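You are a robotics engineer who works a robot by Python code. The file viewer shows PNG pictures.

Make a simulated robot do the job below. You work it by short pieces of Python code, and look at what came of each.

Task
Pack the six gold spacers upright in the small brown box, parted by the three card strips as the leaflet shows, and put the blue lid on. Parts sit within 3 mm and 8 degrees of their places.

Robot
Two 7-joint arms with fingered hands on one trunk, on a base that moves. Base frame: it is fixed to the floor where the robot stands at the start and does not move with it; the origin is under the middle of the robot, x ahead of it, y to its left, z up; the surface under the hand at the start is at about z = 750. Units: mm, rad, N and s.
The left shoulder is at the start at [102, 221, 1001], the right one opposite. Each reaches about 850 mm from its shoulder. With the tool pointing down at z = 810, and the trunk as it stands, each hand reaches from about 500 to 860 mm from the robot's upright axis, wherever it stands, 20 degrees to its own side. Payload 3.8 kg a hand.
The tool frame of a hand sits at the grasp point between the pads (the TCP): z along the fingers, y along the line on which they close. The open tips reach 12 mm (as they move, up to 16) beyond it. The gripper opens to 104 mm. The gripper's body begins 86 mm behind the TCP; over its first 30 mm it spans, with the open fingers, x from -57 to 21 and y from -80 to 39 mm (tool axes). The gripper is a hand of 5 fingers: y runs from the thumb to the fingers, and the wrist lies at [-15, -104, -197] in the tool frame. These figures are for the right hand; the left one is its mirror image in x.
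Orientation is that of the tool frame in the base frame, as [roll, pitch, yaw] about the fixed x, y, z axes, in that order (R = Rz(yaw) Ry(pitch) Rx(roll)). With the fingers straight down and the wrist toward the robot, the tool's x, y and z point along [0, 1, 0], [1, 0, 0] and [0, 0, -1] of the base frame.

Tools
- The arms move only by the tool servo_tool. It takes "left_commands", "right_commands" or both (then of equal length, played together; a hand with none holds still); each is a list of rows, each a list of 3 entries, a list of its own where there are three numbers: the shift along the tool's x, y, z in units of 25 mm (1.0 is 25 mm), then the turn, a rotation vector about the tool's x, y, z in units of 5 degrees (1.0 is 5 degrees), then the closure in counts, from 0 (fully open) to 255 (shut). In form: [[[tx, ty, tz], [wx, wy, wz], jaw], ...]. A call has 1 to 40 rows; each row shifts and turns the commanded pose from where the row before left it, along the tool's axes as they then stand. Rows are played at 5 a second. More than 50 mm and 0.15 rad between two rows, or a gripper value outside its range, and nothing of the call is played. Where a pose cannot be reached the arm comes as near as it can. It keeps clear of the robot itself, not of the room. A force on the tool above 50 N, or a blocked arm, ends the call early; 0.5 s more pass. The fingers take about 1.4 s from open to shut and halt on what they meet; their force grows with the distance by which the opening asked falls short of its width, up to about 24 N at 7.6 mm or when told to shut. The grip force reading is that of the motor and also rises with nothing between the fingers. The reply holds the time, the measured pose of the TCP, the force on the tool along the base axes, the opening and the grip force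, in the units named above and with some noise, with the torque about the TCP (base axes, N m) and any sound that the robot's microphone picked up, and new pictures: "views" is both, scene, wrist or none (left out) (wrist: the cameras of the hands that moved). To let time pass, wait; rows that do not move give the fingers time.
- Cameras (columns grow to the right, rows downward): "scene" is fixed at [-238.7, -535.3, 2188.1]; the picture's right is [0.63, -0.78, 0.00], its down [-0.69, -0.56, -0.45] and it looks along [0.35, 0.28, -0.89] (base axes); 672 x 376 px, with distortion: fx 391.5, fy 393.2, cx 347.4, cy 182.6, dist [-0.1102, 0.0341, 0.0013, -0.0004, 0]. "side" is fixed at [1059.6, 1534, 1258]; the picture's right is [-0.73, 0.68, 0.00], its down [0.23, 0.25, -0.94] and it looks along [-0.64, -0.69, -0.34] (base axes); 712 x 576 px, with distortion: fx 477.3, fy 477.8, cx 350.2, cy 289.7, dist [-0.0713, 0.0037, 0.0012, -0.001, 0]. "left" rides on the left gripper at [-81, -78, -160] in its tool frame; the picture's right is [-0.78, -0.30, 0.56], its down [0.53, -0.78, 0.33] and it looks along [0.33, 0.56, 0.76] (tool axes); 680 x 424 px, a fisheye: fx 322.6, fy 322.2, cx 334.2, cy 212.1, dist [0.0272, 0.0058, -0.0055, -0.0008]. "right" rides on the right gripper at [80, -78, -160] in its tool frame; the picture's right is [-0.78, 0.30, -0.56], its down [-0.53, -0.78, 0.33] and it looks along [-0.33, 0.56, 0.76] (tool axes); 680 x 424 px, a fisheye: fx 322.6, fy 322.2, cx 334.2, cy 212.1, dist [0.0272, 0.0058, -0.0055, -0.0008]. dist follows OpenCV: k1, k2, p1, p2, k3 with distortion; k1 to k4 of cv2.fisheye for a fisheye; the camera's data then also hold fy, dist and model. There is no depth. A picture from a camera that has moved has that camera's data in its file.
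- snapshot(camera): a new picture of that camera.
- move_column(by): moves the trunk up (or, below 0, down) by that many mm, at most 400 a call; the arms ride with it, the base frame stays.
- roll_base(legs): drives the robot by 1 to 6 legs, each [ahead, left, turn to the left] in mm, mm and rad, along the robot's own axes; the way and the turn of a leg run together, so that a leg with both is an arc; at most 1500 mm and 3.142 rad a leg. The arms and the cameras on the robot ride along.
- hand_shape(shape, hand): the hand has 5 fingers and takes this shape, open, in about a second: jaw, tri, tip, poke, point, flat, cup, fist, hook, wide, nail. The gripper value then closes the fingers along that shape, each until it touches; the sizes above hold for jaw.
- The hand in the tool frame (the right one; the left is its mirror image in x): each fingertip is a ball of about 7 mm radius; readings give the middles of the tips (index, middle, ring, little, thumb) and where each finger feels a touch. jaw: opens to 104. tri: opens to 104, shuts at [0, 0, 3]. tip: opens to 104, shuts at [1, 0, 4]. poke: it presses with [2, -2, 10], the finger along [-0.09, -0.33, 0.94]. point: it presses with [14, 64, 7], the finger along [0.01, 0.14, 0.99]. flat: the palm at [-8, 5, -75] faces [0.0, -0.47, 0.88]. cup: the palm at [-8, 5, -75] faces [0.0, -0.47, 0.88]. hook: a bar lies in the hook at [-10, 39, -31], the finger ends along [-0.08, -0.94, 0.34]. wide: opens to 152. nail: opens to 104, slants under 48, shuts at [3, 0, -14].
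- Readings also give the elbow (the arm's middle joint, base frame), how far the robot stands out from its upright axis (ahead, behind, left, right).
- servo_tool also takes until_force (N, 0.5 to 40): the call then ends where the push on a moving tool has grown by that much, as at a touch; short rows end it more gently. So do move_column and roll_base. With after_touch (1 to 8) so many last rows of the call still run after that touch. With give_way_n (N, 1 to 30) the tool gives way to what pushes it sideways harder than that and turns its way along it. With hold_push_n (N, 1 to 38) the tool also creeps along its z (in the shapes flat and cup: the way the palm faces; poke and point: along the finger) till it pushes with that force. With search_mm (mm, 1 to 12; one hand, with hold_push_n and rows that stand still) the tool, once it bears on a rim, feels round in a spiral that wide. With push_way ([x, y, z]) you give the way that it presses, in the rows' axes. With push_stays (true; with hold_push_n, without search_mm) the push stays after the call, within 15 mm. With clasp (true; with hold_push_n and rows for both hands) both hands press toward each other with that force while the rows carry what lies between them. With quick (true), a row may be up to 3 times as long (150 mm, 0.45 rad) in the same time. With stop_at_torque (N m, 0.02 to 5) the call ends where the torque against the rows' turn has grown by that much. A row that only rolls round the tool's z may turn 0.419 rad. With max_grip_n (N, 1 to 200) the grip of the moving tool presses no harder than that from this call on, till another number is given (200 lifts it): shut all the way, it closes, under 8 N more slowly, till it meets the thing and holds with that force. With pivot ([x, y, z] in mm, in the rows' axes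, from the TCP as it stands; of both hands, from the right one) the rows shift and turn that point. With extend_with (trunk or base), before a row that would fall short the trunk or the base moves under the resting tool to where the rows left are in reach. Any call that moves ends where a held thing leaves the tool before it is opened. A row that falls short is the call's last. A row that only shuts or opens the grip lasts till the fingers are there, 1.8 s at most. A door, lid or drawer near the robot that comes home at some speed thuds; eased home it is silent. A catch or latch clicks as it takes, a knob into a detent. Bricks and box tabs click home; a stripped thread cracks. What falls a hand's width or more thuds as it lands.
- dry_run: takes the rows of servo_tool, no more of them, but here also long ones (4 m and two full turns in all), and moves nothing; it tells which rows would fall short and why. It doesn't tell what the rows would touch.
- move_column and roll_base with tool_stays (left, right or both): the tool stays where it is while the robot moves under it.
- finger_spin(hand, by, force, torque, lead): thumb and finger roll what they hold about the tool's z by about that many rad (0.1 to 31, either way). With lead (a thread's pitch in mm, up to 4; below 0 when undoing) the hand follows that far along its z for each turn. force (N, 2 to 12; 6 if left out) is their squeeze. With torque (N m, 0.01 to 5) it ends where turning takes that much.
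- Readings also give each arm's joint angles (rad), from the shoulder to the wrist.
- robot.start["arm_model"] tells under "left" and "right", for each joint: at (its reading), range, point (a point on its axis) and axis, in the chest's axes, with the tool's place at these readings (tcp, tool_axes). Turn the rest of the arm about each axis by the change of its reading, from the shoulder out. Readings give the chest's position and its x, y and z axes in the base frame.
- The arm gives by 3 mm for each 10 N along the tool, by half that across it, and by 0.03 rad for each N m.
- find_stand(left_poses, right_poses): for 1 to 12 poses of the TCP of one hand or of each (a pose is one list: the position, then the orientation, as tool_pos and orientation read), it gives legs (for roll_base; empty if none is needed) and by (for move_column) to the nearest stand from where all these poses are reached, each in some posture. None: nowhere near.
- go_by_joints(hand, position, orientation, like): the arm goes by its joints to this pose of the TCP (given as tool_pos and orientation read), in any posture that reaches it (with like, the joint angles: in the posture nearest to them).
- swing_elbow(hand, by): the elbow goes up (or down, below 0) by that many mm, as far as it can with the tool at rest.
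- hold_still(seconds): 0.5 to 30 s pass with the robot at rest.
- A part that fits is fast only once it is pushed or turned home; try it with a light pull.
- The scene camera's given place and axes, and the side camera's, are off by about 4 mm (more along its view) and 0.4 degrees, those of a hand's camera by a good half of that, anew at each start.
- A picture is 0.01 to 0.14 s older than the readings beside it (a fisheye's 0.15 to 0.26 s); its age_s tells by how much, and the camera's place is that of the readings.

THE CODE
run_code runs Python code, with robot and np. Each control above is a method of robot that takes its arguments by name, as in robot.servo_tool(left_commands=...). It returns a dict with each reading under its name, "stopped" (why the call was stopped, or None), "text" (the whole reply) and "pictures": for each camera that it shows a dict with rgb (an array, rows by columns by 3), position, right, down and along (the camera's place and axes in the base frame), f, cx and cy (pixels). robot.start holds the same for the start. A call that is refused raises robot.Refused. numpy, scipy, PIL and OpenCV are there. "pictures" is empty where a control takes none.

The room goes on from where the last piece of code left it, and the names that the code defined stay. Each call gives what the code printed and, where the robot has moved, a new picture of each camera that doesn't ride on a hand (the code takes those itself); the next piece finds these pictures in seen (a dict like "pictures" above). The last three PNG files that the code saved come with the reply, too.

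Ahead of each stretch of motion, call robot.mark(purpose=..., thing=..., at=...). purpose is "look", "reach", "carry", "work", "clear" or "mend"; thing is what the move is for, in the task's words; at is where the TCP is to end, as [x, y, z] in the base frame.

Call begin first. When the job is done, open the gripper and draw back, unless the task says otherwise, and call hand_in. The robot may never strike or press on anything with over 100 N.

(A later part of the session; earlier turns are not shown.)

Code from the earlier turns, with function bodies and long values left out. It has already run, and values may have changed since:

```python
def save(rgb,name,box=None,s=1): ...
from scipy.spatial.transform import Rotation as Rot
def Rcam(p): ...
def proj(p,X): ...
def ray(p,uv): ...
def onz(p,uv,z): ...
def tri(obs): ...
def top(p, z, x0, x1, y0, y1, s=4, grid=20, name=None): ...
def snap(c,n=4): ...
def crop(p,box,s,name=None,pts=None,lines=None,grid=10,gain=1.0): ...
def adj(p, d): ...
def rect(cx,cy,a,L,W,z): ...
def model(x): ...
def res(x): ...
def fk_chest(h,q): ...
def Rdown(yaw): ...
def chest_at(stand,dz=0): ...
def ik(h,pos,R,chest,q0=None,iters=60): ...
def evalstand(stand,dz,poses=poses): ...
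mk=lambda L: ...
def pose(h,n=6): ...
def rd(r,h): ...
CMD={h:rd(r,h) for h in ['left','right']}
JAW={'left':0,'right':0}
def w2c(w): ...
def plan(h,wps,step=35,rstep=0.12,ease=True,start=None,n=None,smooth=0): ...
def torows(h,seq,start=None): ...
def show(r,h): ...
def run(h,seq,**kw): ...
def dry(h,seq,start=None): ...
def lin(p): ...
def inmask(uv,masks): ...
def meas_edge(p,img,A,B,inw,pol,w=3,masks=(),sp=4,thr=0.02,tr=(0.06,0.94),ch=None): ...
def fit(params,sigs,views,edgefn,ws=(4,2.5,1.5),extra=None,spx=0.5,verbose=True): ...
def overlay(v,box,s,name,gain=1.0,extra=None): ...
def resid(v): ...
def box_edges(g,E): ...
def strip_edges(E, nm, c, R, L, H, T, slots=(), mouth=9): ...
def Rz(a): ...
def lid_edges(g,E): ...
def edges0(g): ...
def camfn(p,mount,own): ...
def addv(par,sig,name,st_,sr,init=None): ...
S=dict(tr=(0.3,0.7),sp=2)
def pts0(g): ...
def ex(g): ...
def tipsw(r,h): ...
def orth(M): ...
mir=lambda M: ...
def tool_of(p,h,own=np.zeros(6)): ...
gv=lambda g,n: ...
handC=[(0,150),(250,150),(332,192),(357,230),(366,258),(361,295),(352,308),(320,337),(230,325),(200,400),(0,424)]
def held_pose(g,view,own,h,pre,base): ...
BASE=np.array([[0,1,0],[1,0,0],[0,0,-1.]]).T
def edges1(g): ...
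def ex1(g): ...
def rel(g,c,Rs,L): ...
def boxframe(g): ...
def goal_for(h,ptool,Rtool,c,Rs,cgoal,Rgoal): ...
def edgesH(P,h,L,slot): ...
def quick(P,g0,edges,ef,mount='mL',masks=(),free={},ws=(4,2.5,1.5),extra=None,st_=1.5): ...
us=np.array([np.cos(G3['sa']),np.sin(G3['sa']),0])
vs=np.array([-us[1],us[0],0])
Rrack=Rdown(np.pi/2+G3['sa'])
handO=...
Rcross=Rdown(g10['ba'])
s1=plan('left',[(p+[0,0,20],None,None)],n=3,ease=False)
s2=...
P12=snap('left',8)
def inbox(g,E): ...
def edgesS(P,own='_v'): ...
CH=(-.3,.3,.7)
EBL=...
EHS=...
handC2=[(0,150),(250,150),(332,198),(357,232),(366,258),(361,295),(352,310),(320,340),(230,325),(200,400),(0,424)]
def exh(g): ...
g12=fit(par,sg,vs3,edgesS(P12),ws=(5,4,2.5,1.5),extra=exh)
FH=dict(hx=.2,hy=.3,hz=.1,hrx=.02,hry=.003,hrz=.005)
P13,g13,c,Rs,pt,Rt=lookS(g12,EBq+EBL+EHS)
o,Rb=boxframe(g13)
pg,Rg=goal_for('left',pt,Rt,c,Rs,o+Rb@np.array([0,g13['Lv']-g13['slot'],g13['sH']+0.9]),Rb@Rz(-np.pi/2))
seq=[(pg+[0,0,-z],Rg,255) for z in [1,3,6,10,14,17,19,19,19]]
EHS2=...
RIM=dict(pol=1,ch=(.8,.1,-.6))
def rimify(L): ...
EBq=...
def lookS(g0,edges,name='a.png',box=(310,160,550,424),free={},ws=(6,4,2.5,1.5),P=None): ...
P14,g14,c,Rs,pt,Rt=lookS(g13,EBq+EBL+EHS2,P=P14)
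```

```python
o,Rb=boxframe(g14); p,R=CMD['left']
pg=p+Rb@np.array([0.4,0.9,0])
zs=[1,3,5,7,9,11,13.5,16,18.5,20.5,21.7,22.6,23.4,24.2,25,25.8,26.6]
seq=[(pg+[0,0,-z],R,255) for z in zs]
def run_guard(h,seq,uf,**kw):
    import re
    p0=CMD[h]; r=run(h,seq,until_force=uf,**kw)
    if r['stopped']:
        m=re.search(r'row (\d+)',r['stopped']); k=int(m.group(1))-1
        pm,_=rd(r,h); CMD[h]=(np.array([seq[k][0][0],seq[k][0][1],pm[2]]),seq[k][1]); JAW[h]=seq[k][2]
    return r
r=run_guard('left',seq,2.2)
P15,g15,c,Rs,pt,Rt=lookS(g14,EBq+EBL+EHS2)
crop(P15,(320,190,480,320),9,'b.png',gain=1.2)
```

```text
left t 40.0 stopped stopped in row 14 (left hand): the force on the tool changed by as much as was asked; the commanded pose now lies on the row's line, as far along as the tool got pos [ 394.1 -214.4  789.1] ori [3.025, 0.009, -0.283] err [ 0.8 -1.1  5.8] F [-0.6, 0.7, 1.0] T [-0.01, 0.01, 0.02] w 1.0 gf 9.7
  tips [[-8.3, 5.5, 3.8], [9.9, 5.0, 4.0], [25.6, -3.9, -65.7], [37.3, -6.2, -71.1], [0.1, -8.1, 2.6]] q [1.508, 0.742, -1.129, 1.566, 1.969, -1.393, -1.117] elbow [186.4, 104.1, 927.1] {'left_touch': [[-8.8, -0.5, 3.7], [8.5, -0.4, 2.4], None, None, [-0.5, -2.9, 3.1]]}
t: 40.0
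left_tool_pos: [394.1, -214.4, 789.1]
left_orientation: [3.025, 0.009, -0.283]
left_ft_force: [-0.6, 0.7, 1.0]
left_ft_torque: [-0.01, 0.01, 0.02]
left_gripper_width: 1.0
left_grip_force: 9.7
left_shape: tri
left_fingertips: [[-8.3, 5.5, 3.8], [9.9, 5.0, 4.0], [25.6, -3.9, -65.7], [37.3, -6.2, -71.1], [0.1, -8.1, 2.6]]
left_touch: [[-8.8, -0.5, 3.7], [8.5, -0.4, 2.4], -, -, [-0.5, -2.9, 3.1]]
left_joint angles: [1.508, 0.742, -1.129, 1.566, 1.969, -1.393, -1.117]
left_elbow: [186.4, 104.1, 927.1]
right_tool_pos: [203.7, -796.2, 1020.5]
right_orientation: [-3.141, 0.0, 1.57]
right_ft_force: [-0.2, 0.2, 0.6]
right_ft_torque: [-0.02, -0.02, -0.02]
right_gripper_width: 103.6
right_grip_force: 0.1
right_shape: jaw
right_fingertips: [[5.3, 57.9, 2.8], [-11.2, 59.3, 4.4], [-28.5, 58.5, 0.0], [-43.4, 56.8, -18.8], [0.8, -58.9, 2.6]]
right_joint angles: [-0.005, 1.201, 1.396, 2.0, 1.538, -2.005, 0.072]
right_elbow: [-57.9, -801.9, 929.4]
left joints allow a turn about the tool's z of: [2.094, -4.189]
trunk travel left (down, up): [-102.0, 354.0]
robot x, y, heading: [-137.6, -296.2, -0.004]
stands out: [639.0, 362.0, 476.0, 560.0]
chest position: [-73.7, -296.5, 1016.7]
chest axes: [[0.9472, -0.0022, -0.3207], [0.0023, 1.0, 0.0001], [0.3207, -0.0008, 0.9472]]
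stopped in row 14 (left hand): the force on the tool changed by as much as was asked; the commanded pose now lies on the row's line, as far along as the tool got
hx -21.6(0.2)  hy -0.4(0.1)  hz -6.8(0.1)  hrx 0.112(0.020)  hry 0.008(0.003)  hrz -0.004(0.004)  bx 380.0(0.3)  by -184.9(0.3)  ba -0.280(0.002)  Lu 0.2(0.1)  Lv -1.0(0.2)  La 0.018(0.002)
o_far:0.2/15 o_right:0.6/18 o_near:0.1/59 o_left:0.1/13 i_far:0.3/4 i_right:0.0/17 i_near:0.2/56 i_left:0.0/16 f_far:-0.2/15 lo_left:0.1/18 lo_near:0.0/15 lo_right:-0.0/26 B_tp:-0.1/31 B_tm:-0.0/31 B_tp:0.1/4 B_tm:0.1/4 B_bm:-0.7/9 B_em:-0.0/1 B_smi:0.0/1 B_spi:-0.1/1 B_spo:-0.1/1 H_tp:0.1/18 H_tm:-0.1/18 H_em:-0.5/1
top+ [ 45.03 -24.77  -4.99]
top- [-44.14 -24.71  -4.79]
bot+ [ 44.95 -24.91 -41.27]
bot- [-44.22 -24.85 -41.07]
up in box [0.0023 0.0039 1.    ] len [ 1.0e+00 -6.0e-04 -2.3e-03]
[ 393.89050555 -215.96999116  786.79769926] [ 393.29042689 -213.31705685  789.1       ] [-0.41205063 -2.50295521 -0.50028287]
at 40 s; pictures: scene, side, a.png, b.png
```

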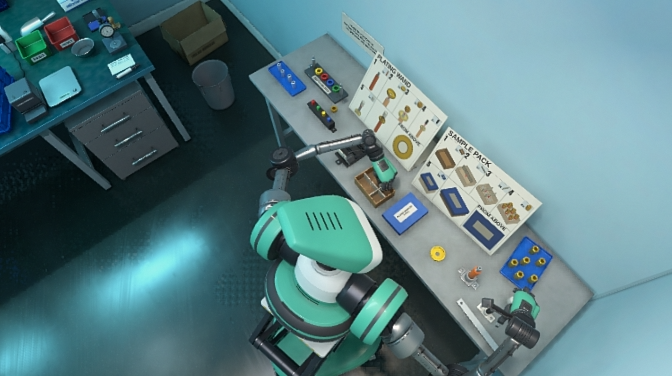

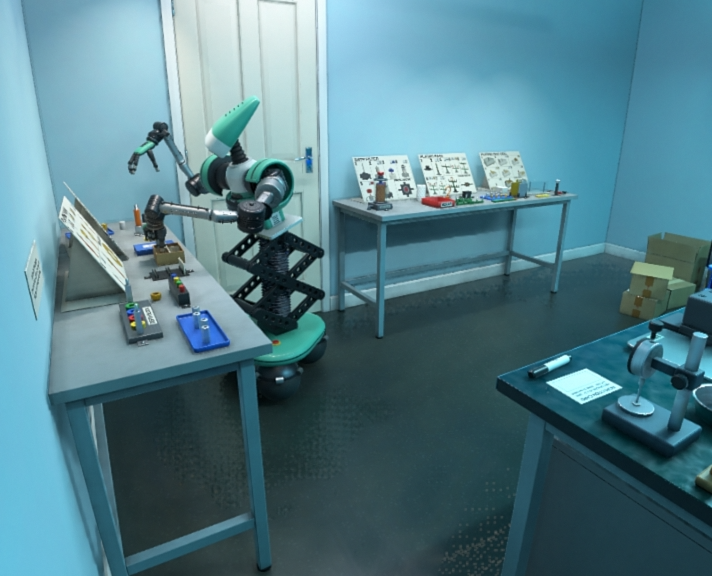

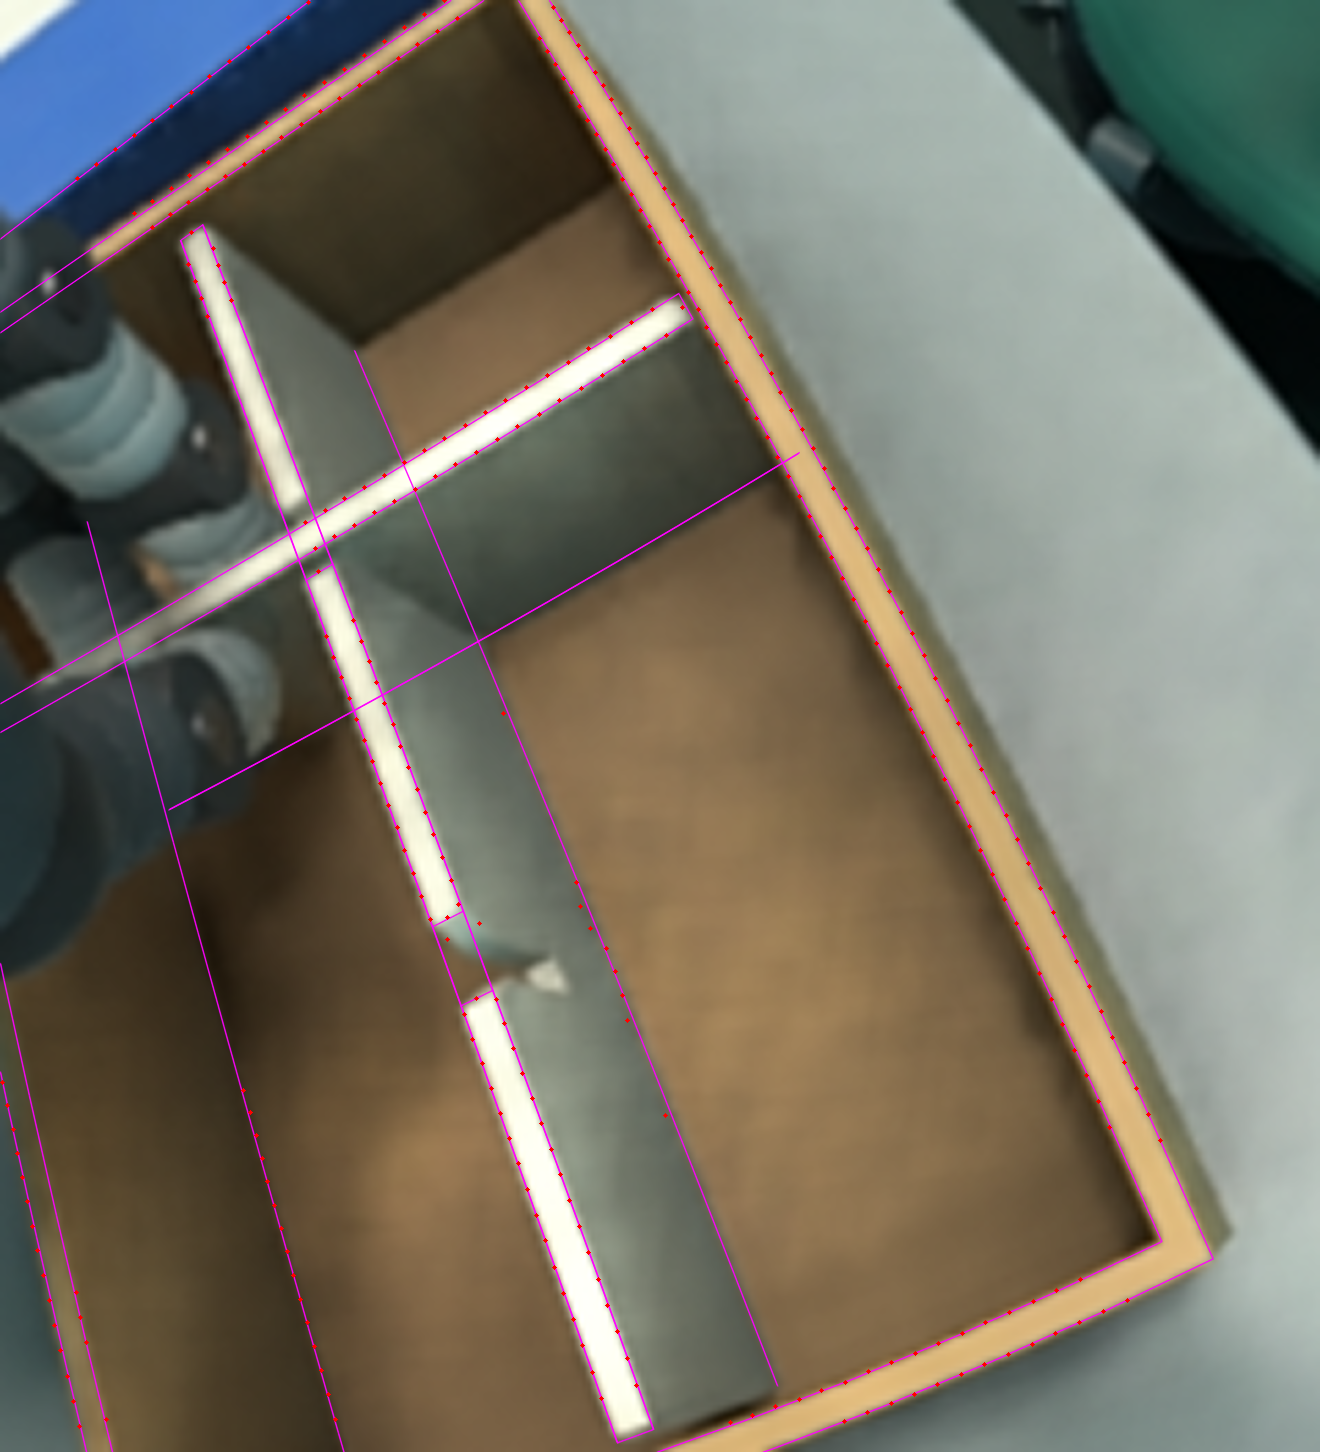

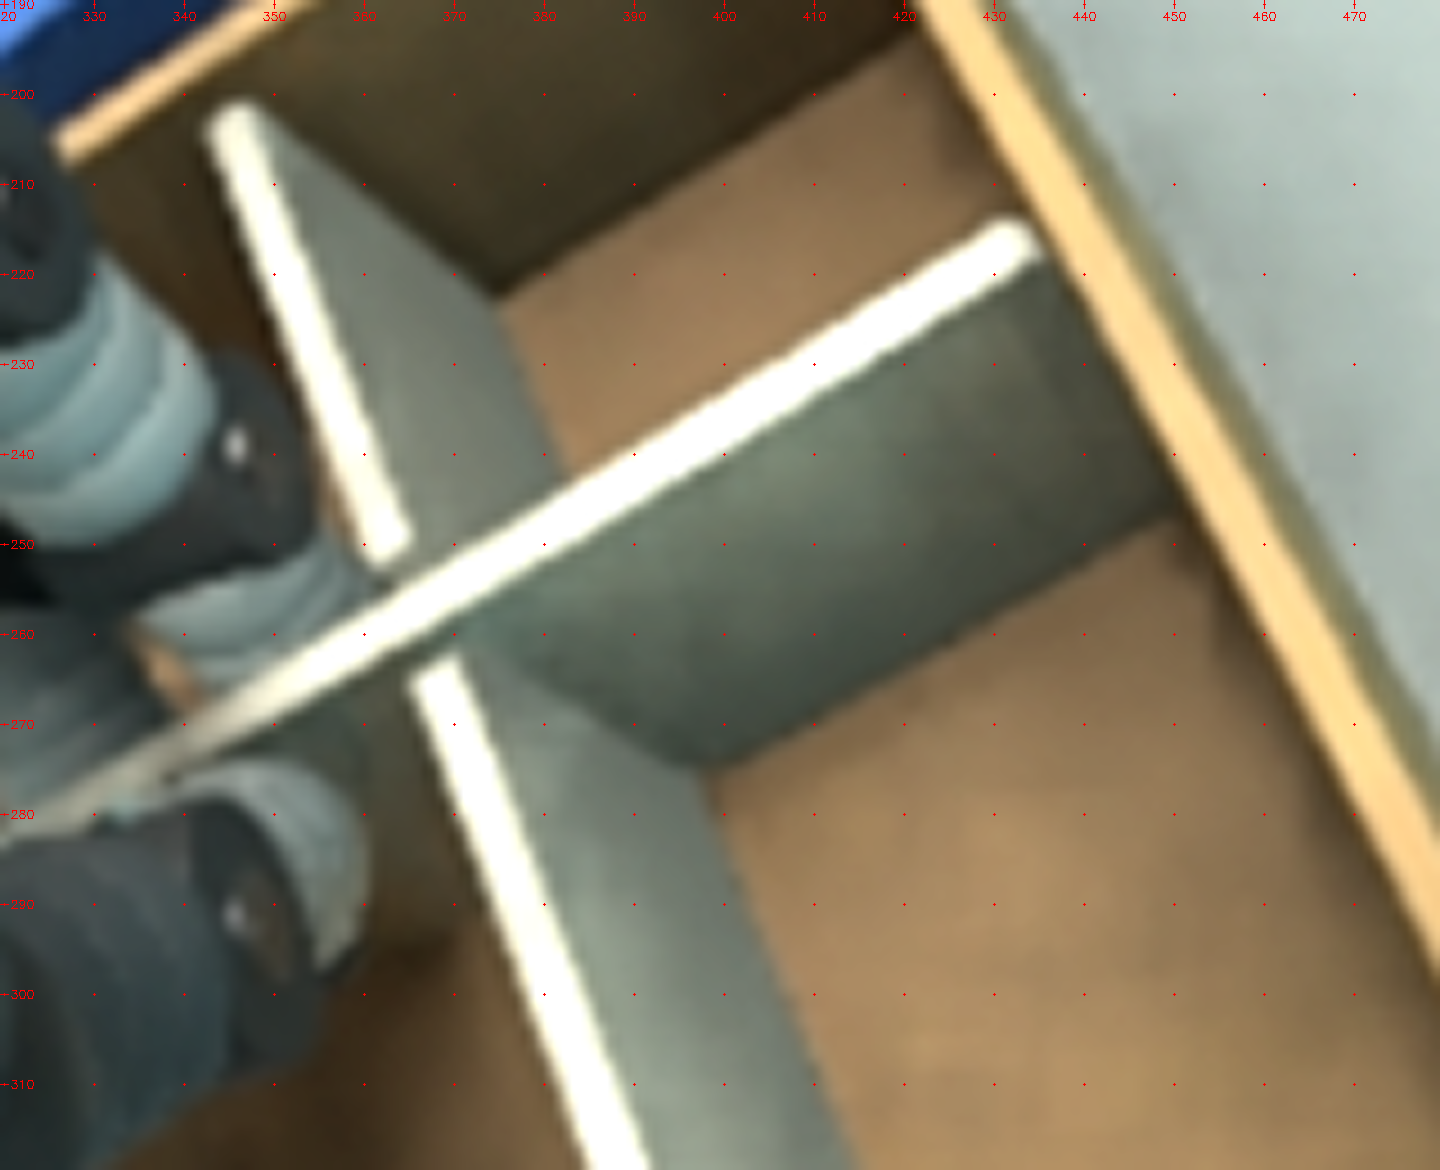

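```python
CMD['left']=(np.array([393.29,-213.32,787.2]),CMD['left'][1])
p,R=CMD['left']
robot.mark(purpose='clear',thing='first short card strip',at=[393,-213,815])
r=run('left',[(p,R,w2c(6)),(p,R,w2c(13)),(p+[0,0,5],R,w2c(13)),(p+[0,0,14],R,w2c(14)),(p+[0,0,26],R,w2c(16))])
tgt=np.array([g12['x2'],g12['y2'],789])+22*vs-0.5*us
robot.mark(purpose='reach',thing='second short card strip',at=tgt.round().tolist())
seq=plan('left',[(p+[0,0,48],None,None),(tgt+[0,0,50],Rrack,w2c(22)),(tgt+[0,0,20],None,None)],step=30,rstep=0.14,smooth=0.7,ease=False)
seq+=[(tgt+[0,0,z],Rrack,w2c(20)) for z in [8,2,0,0]]
print(np.array([s[0] for s in seq]).round())
r=run('left',seq)
P16=snap('left',8)
def edgesB(g):
    E=edges0(g); inbox(g,E); return E
E16=rimify(['o_far','o_left','o_near','i_far','i_left','i_near'])+['N_tp','N_tm',('N_em',S),('B_tp',dict(tr=(0.7,0.97))),('B_tm',dict(tr=(0.7,0.97)))]
g16,v16=quick(P16,g15,E16,edgesB,masks=[handO],free=dict(bx=.5,by=.5,ba=.003,Lu=.5,La=.01),ws=(6,4,2.5,1.5))
pt,Rt=tool_of(P16,'left',gv(g16,'_v')); print(pt,CMD['left'][0],'strip in tool',Rt.T@(np.array([g16['x2'],g16['y2'],g16['sz']])-pt))
overlay(v16,(250,20,680,384),3.5,'a.png')
```

```text
left t 42.3 stopped None pos [ 392.7 -212.9  813.8] ori [3.025, 0.009, -0.283] err [-0.6  0.4  0.6] F [0.2, 0.6, -1.2] T [-0.05, 0.03, 0.06] w 14.0 gf 0.0
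  tips [[-8.9, 14.6, 3.3], [7.8, 15.4, 3.4], [25.5, -7.7, -54.9], [35.7, -8.9, -61.8], [0.1, -15.6, 2.5]] q [1.545, 0.742, -1.103, 1.573, 1.986, -1.433, -1.08] elbow [189.5, 100.1, 936.4] {}
[[ 394. -207.  832.]
 [ 396. -190.  836.]
 [ 398. -170.  836.]
 [ 400. -151.  836.]
 [ 402. -131.  837.]
 [ 404. -112.  837.]
 [ 406.  -92.  837.]
 [ 408.  -73.  837.]
 [ 410.  -54.  838.]
 [ 412.  -34.  838.]
 [ 414.  -15.  838.]
 [ 416.    5.  839.]
 [ 418.   20.  832.]
 [ 418.   23.  809.]
 [ 418.   23.  797.]
 [ 418.   23.  791.]
 [ 418.   23.  789.]
 [ 418.   23.  789.]]
left t 45.9 stopped None pos [417.   24.8 790.1] ori [-3.141, 0.001, 1.328] err [-0.9  1.8  1.1] F [-0.7, -0.6, 0.5] T [-0.02, -0.03, -0.01] w 17.8 gf 0.1
  tips [[-9.6, 16.6, 3.9], [7.7, 16.8, 3.3], [25.5, -7.7, -54.9], [35.7, -8.9, -61.8], [0.6, -18.0, 2.9]] q [1.403, 1.452, -1.098, 2.016, 1.288, -0.969, 0.379] elbow [24.8, 210.4, 985.8] {}
bx 380.0(0.3)  by -185.2(0.3)  ba -0.280(0.002)  Lu 0.3(0.3)  La 0.017(0.006)
o_far:0.1/25 o_left:0.1/34 o_near:0.0/20 i_far:0.2/25 i_left:0.1/32 i_near:0.1/20 N_tp:0.0/22 N_tm:0.0/22 N_em:-0.2/1 B_tp:0.1/11 B_tm:0.1/11
[416.76847026  23.69355587 790.65749317] [417.89735127  23.04769979 789.        ] strip in tool [-22.35860464   1.73975533  -5.80980859]
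at 46 s; pictures: scene, side, a.png
```

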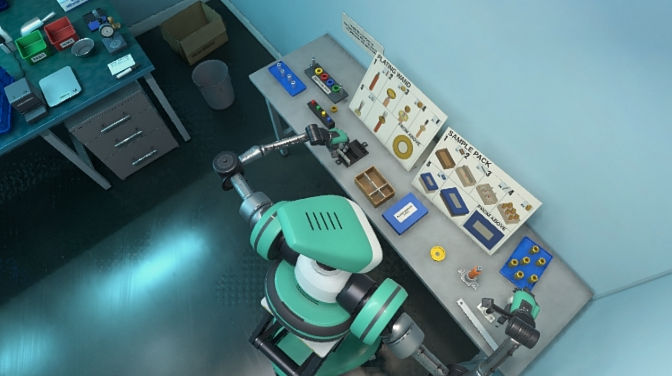

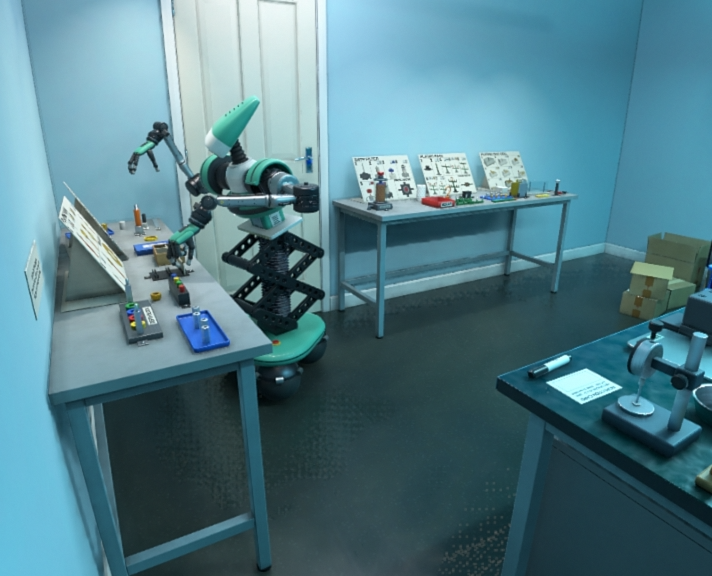

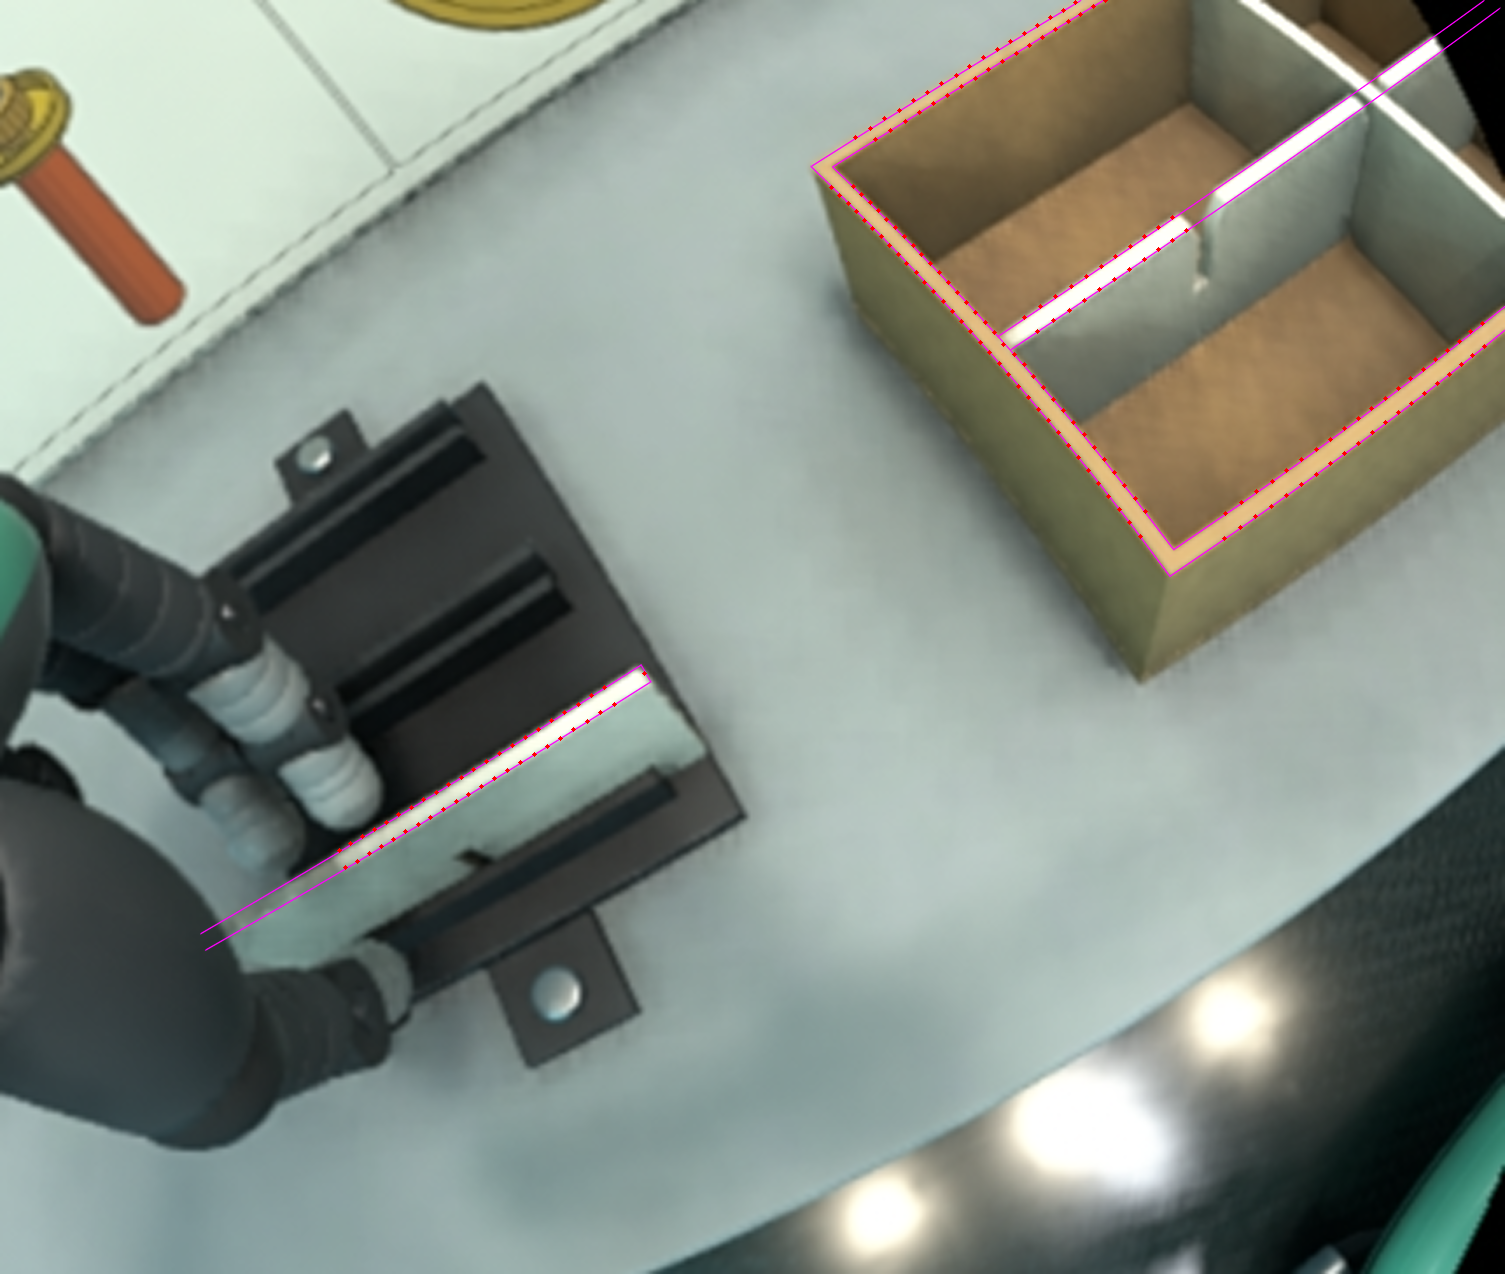

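```python
p,R=CMD['left']; p2=p+R@np.array([0,2.3,0.8])
r=run('left',[(p2,R,w2c(16)),(p2,R,w2c(10)),(p2,R,255)],max_grip_n=10)
P17=snap('left',6)
g17,v17=quick(P17,g16,[e for e in E16 if e not in ('N_tp','N_tm') and e[0]!='N_em'],edgesB,masks=[handC],free={},ws=(6,4,2.5,1.5))
pt,Rt=tool_of(P17,'left',gv(g17,'_v')); hS=Rt.T@(np.array([g17['x2'],g17['y2'],g17['sz']])-pt); print(pt,CMD['left'][0],'strip in tool',hS,(Rt.T@vs).round(4))
assert r['left_grip_force']>5 and abs(hS[1])<2.5
o,Rb=boxframe(g16)
Rcross=Rdown(g16['ba'])@Rot.from_rotvec([-0.07,0,0]).as_matrix()
tgt=o+Rb@np.array([-hS[0]-1.5,22.4,0])+[0,0,37]
robot.mark(purpose='carry',thing='second short card strip',at=[round(tgt[0]),round(tgt[1]),787])
p,R=CMD['left']
s1=plan('left',[(p+[0,0,20],None,None)],n=3,ease=False)
s2=plan('left',[(p+[0,0,54],None,None),(tgt+[0,0,9],Rcross,None),(tgt,None,None)],step=25,rstep=0.135,smooth=0.7,start=s1[-1][:2])
seq=s1+s2+[s2[-1]]
r=run('left',seq)
g0=dict(g17); g0.update(hx=hS[0],hz=hS[2],hy=-0.5,hrx=0.07,hry=0.003,hrz=0.,Cu=0.3,Cv=-24.7,Ca=0.)
EBL2=[('B_tp',dict(tr=(0.8,0.98))),('B_tm',dict(tr=(0.8,0.98))),('B_tp',dict(tr=(0.02,0.28))),('B_tm',dict(tr=(0.02,0.28))),('C_tp',dict(tr=(0.03,0.7))),('C_tm',dict(tr=(0.03,0.7)))]+[(k,S) for k in ['B_em','B_ep','B_smo']]
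P18,g18,c,Rs,pt,Rt=lookS(g0,EBq+EBL2+EHS,free=dict(hy=1,hrx=.06,hrz=.02,hx=.4,Cv=1,Ca=.03),box=(290,120,530,384))
```

```text
left t 47.4 stopped None pos [418.7  22.6 789. ] ori [-3.141, 0.001, 1.328] err [-1.4  0.1  0.8] F [0.3, 0.2, 0.3] T [-0.01, 0.02, -0.03] w 6.8 gf 3.4
  tips [[-7.7, 8.0, 3.5], [8.5, 8.2, 2.5], [25.7, -7.0, -57.4], [36.4, -7.9, -64.0], [-0.9, -7.4, 2.5]] q [1.403, 1.443, -1.1, 2.011, 1.283, -0.97, 0.38] elbow [25.0, 207.3, 985.3] {'left_mean force': [-0.17, -0.31, 0.2], 'left_touch': [[-8.3, 1.6, 3.7], [8.6, 1.9, 2.2], None, None, [0.1, -0.6, 2.6]], 'right_mean force': [0.02, -0.02, -0.11]}

o_far:0.1/24 o_left:0.1/35 o_near:0.1/18 i_far:0.1/25 i_left:0.1/32 i_near:0.1/18 B_tp:0.1/11 B_tm:0.1/11
[419.76730486  23.17187004 787.96069289] [420.13035752  22.4966253  788.2       ] strip in tool [-22.57986865  -1.25551482  -8.4857075 ] [ 1.     -0.0014 -0.0011]
Traceback (most recent call last):
  File "code37", line 7, in <module>
    assert r['left_grip_force']>5 and abs(hS[1])<2.5
           ^^^^^^^^^^^^^^^^^^^^^^^^^^^^^^^^^^^^^^^^^
AssertionError
at 47 s; pictures: scene, side
```

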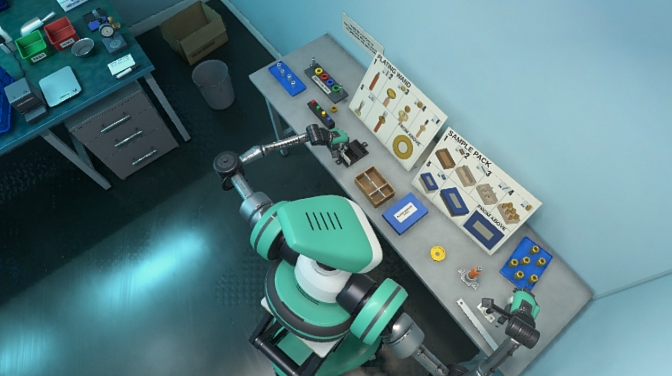

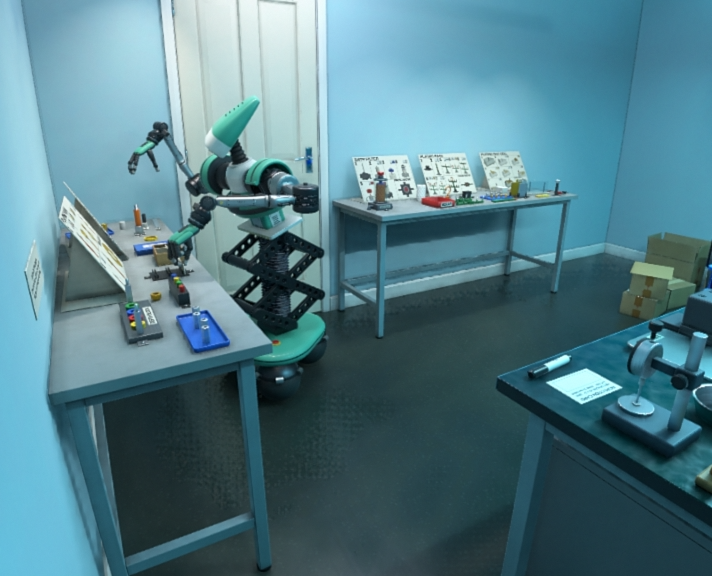

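```python
p,R=CMD['left']
r=run('left',[(p,R,255)]*2)
P17=snap('left',6)
crop(P17,(280,180,500,370),6,'b.png',gain=1.2)
```

```text
left t 48.3 stopped None pos [418.8  22.5 789.1] ori [3.141, 0.001, 1.328] err [-1.3  0.   0.9] F [-0.1, 0.5, 1.0] T [-0.01, 0.01, 0.02] w 1.8 gf 10.2
  tips [[-9.2, 7.2, 4.5], [8.4, 6.5, 2.8], [24.9, -7.2, -60.9], [36.0, -8.0, -67.0], [0.2, -6.1, 2.2]] q [1.403, 1.443, -1.098, 2.011, 1.283, -0.969, 0.38] elbow [25.0, 207.3, 985.3] {'left_mean force': [0.13, -0.23, 0.27], 'left_touch': [[-9.4, 2.7, 3.2], [8.8, 1.7, 2.7], None, None, [-0.2, -1.1, 3.8]], 'right_mean force': [-0.17, -0.03, 0.31]}
at 48 s; pictures: scene, side, b.png
```

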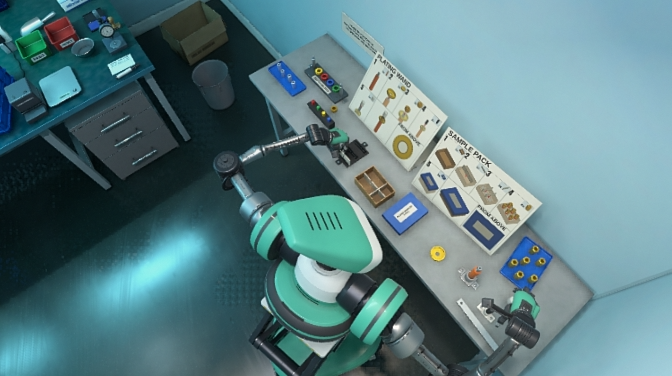

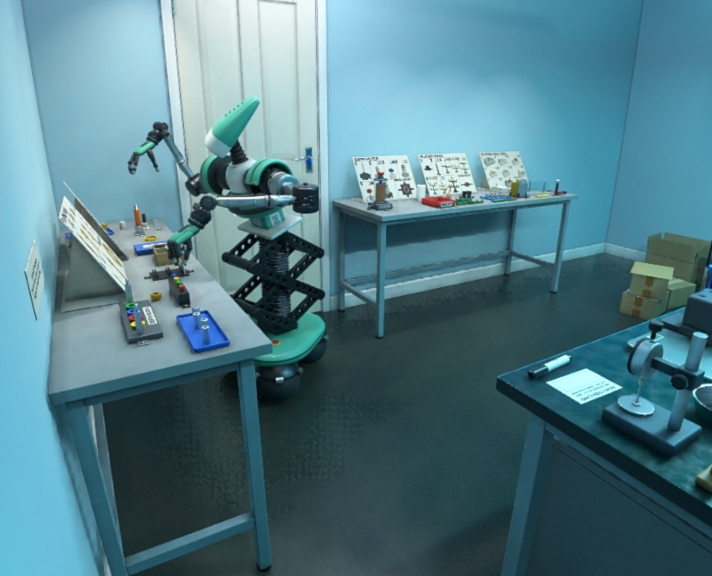

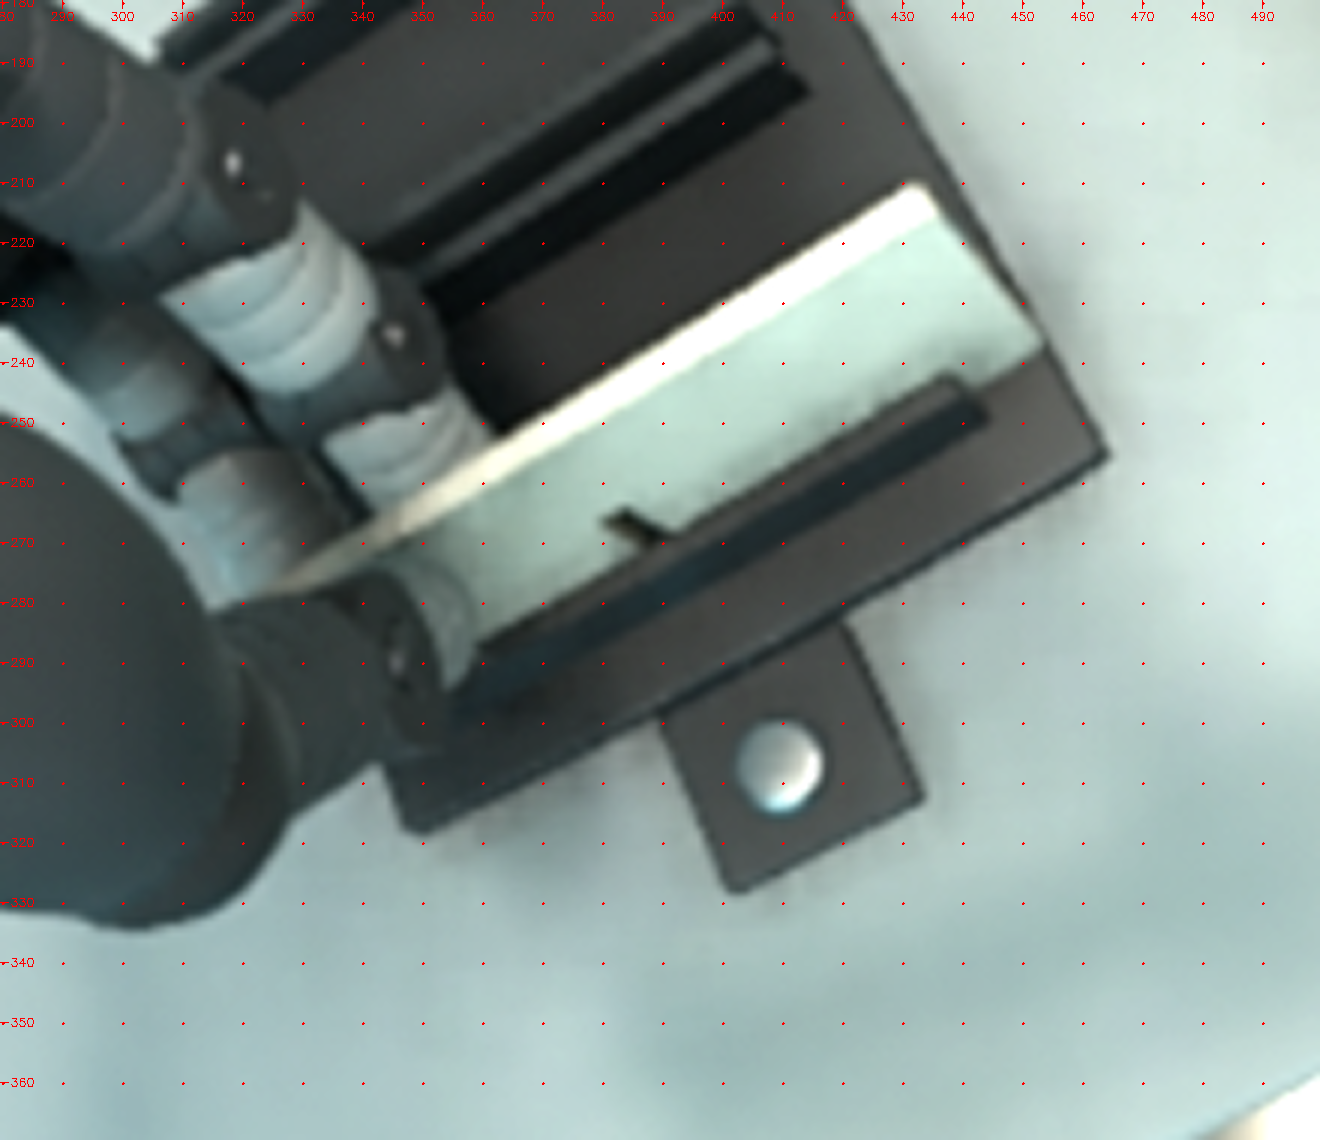

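```python
o,Rb=boxframe(g16)
Rcross=Rdown(g16['ba'])@Rot.from_rotvec([-0.05,0,0]).as_matrix()
tgt=o+Rb@np.array([-hS[0]-1.5,22.4,0])+[0,0,36]
robot.mark(purpose='carry',thing='second short card strip',at=[round(tgt[0]),round(tgt[1]),786])
p,R=CMD['left']
s1=plan('left',[(p+[0,0,20],None,None)],n=3,ease=False)
s2=plan('left',[(p+[0,0,54],None,None),(tgt+[0,0,9],Rcross,None),(tgt,None,None)],step=25,rstep=0.135,smooth=0.7,start=s1[-1][:2])
seq=s1+s2+[s2[-1]]
r=run('left',seq)
g0=dict(g17); g0.update(hx=hS[0],hz=-8.0,hy=0.5,hrx=0.06,hry=0.002,hrz=0.,Cu=0.3,Cv=-24.7,Ca=0.)
EBL2=[('B_tp',dict(tr=(0.8,0.98))),('B_tm',dict(tr=(0.8,0.98))),('B_tp',dict(tr=(0.02,0.28))),('B_tm',dict(tr=(0.02,0.28))),('C_tp',dict(tr=(0.03,0.7))),('C_tm',dict(tr=(0.03,0.7)))]+[(k,S) for k in ['B_em','B_ep','B_smo']]
P18,g18,c,Rs,pt,Rt=lookS(g0,EBq+EBL2+EHS,free=dict(hy=1,hrx=.06,hrz=.02,hx=.4,hz=.4,Cv=1,Ca=.03),box=(290,120,530,384))
```

```text
left t 52.5 stopped None pos [ 405.9 -170.3  834.2] ori [3.092, 0.002, -0.285] err [-0.6 -0.8 -0.4] F [0.8, -0.2, -0.1] T [0.0, 0.01, 0.01] w 2.0 gf 9.9
  tips [[-8.1, 6.8, 3.1], [8.4, 6.5, 2.8], [25.3, -4.5, -66.2], [36.8, -6.4, -70.6], [-0.5, -7.5, 2.2]] q [1.592, 0.78, -1.075, 1.531, 1.972, -1.539, -1.112] elbow [183.5, 109.0, 948.4] {'left_touch': [[-7.6, 1.7, 3.4], [8.4, 2.1, 3.2], None, None, [-0.1, -0.6, 3.4]]}
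hx -22.7(0.1)  hy 0.4(0.2)  hz -8.0(0.4)  hrx 0.090(0.005)  hry 0.002(0.003)  hrz -0.005(0.004)  bx 380.6(0.3)  by -185.1(0.4)  ba -0.284(0.003)  Lu 0.2(0.1)  Lv -1.4(0.3)  La 0.018(0.003)  Cv -24.5(0.2)  Ca -0.002(0.008)
o_far:-0.0/9 o_right:0.7/20 o_near:0.2/41 o_left:0.2/33 i_far:0.1/2 i_right:0.2/20 i_near:0.3/39 i_left:0.1/31 f_far:-0.1/11 lo_left:0.1/20 lo_near:0.1/14 lo_right:0.1/27 B_tp:-0.0/7 B_tm:-0.0/7 B_tp:0.1/10 B_tm:0.1/10 C_tp:0.1/19 C_tm:0.1/19 B_em:-0.3/1 B_ep:-0.4/1 B_smo:-0.2/1 H_tp:0.1/18 H_tm:0.0/18 H_bm:0.0/10 H_bm:0.0/7 H_vmm:0.1/9 H_em:-0.4/1
top+ [44.39 21.04 43.81]
top- [-44.79  20.67  43.85]
bot+ [44.37 22.54  7.56]
bot- [-44.81  22.17   7.6 ]
up in box [ 6.000e-04 -4.150e-02  9.991e-01] len [ 1.0e+00  4.2e-03 -4.0e-04]
[ 408.00811052 -171.41789937  834.42718528] [ 406.494056   -169.5068662   834.64120614] [ 1.75469366 -2.21304334  1.38911156]
at 53 s; pictures: scene, side, a.png
```

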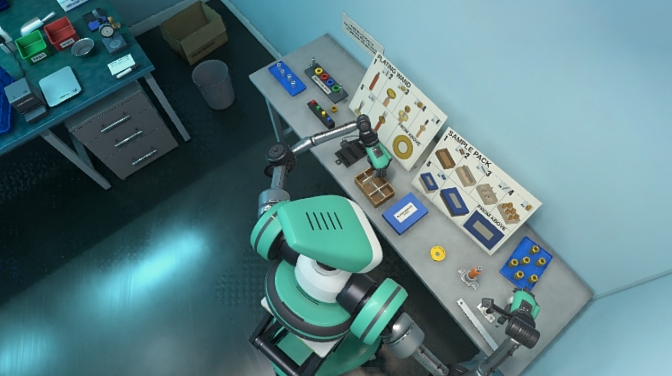

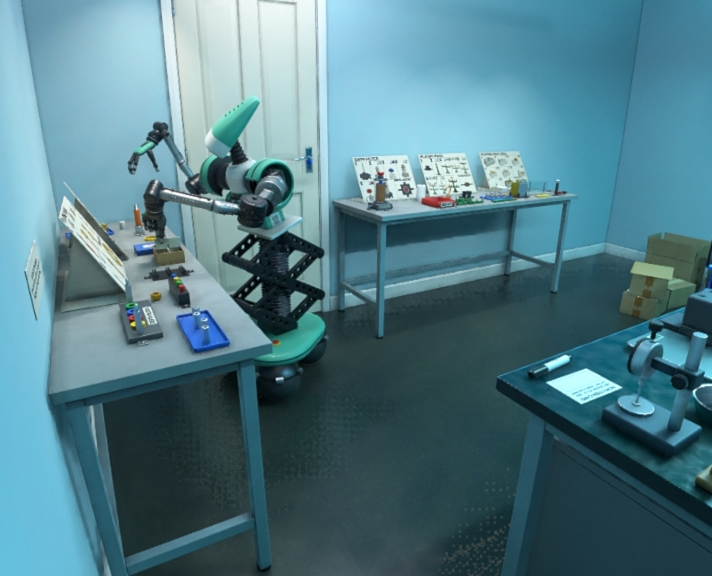

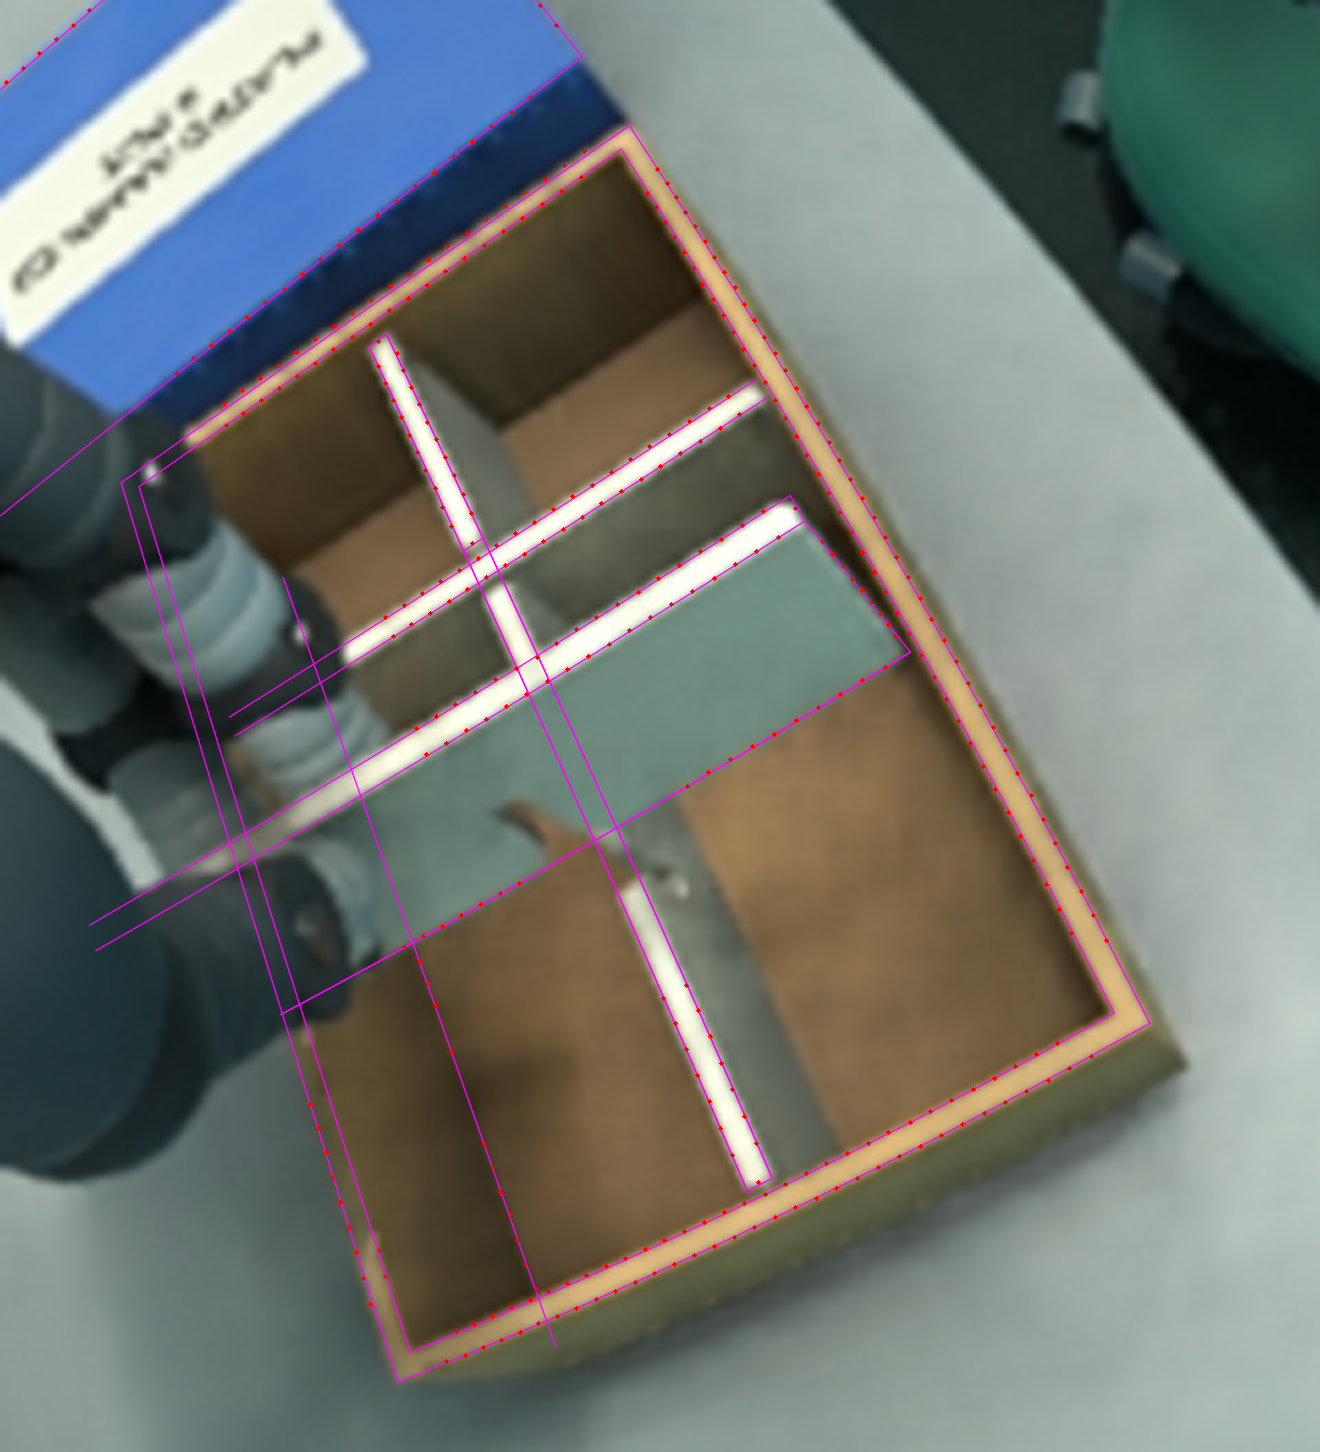

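```python
o,Rb=boxframe(g18)
pg,Rg=goal_for('left',pt,Rt,c,Rs,o+Rb@np.array([0.2,22.3,g18['sH']+1.2]),Rb@Rz(-np.pi/2))
print(pg-CMD['left'][0],Rot.from_matrix(Rg).as_euler('xyz'))
seq=plan('left',[(pg,Rg,None)],n=3,ease=False)+[(pg,Rg,255)]
r=run_guard('left',seq,2.5)
P19,g19,c,Rs,pt,Rt=lookS(g18,EBq+EBL2+EHS,free=dict(Cv=.5,Ca=.01),box=(290,120,530,384))
```

```text
[ 0.67143187  0.8666956  -6.32821649] [ 3.05003031e+00 -4.24163524e-04 -2.84027326e-01]
left t 53.5 stopped None pos [ 405.1 -168.4  827.9] ori [3.05, 0.002, -0.285] err [-2.1  0.2 -0.4] F [-0.7, -0.3, 0.0] T [0.02, 0.01, 0.02] w 2.0 gf 9.8
  tips [[-8.1, 6.8, 3.1], [8.4, 6.5, 2.8], [25.3, -4.5, -66.2], [36.8, -6.4, -70.6], [-0.5, -7.5, 2.2]] q [1.578, 0.798, -1.087, 1.52, 2.012, -1.513, -1.148] elbow [181.6, 110.9, 943.6] {'left_touch': [[-8.2, 1.9, 2.9], [8.1, 2.0, 2.9], None, None, [0.0, -1.3, 2.3]]}
hx -22.7(0.1)  hy 0.4(0.1)  hz -8.0(0.1)  hrx 0.090(0.004)  hry 0.002(0.003)  hrz -0.005(0.003)  bx 380.0(0.3)  by -184.1(0.4)  ba -0.279(0.003)  Lu 0.2(0.1)  Lv -1.5(0.3)  La 0.019(0.003)  Cv -24.6(0.2)  Ca -0.003(0.007)
o_far:-0.3/8 o_right:0.8/21 o_near:0.0/41 o_left:0.2/34 i_right:0.1/19 i_near:0.3/39 i_left:0.0/32 f_far:-0.1/11 lo_left:0.2/21 lo_near:-0.0/13 lo_right:0.5/26 B_tp:-0.1/7 B_tm:-0.0/7 B_tp:0.2/10 B_tm:0.2/10 C_tp:0.2/18 C_tm:0.2/18 B_em:-0.3/1 B_ep:-0.2/1 B_smo:-0.1/1 H_tp:0.1/18 H_tm:0.1/18 H_bm:-0.0/10 H_bm:0.0/7 H_vmm:-0.1/9 H_em:-0.3/1
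top+ [43.72 21.93 37.44]
top- [-45.46  21.95  37.46]
bot+ [43.71 21.95  1.16]
bot- [-45.46  21.98   1.18]
up in box [ 3.e-04 -7.e-04  1.e+00] len [ 1.e+00 -3.e-04 -3.e-04]
[ 406.90498206 -169.43586568  828.05426446] [ 407.16548787 -168.6401706   828.31298965] [ 0.26825359 -1.97029803  1.26275344]
at 54 s; pictures: scene, side, a.png
```

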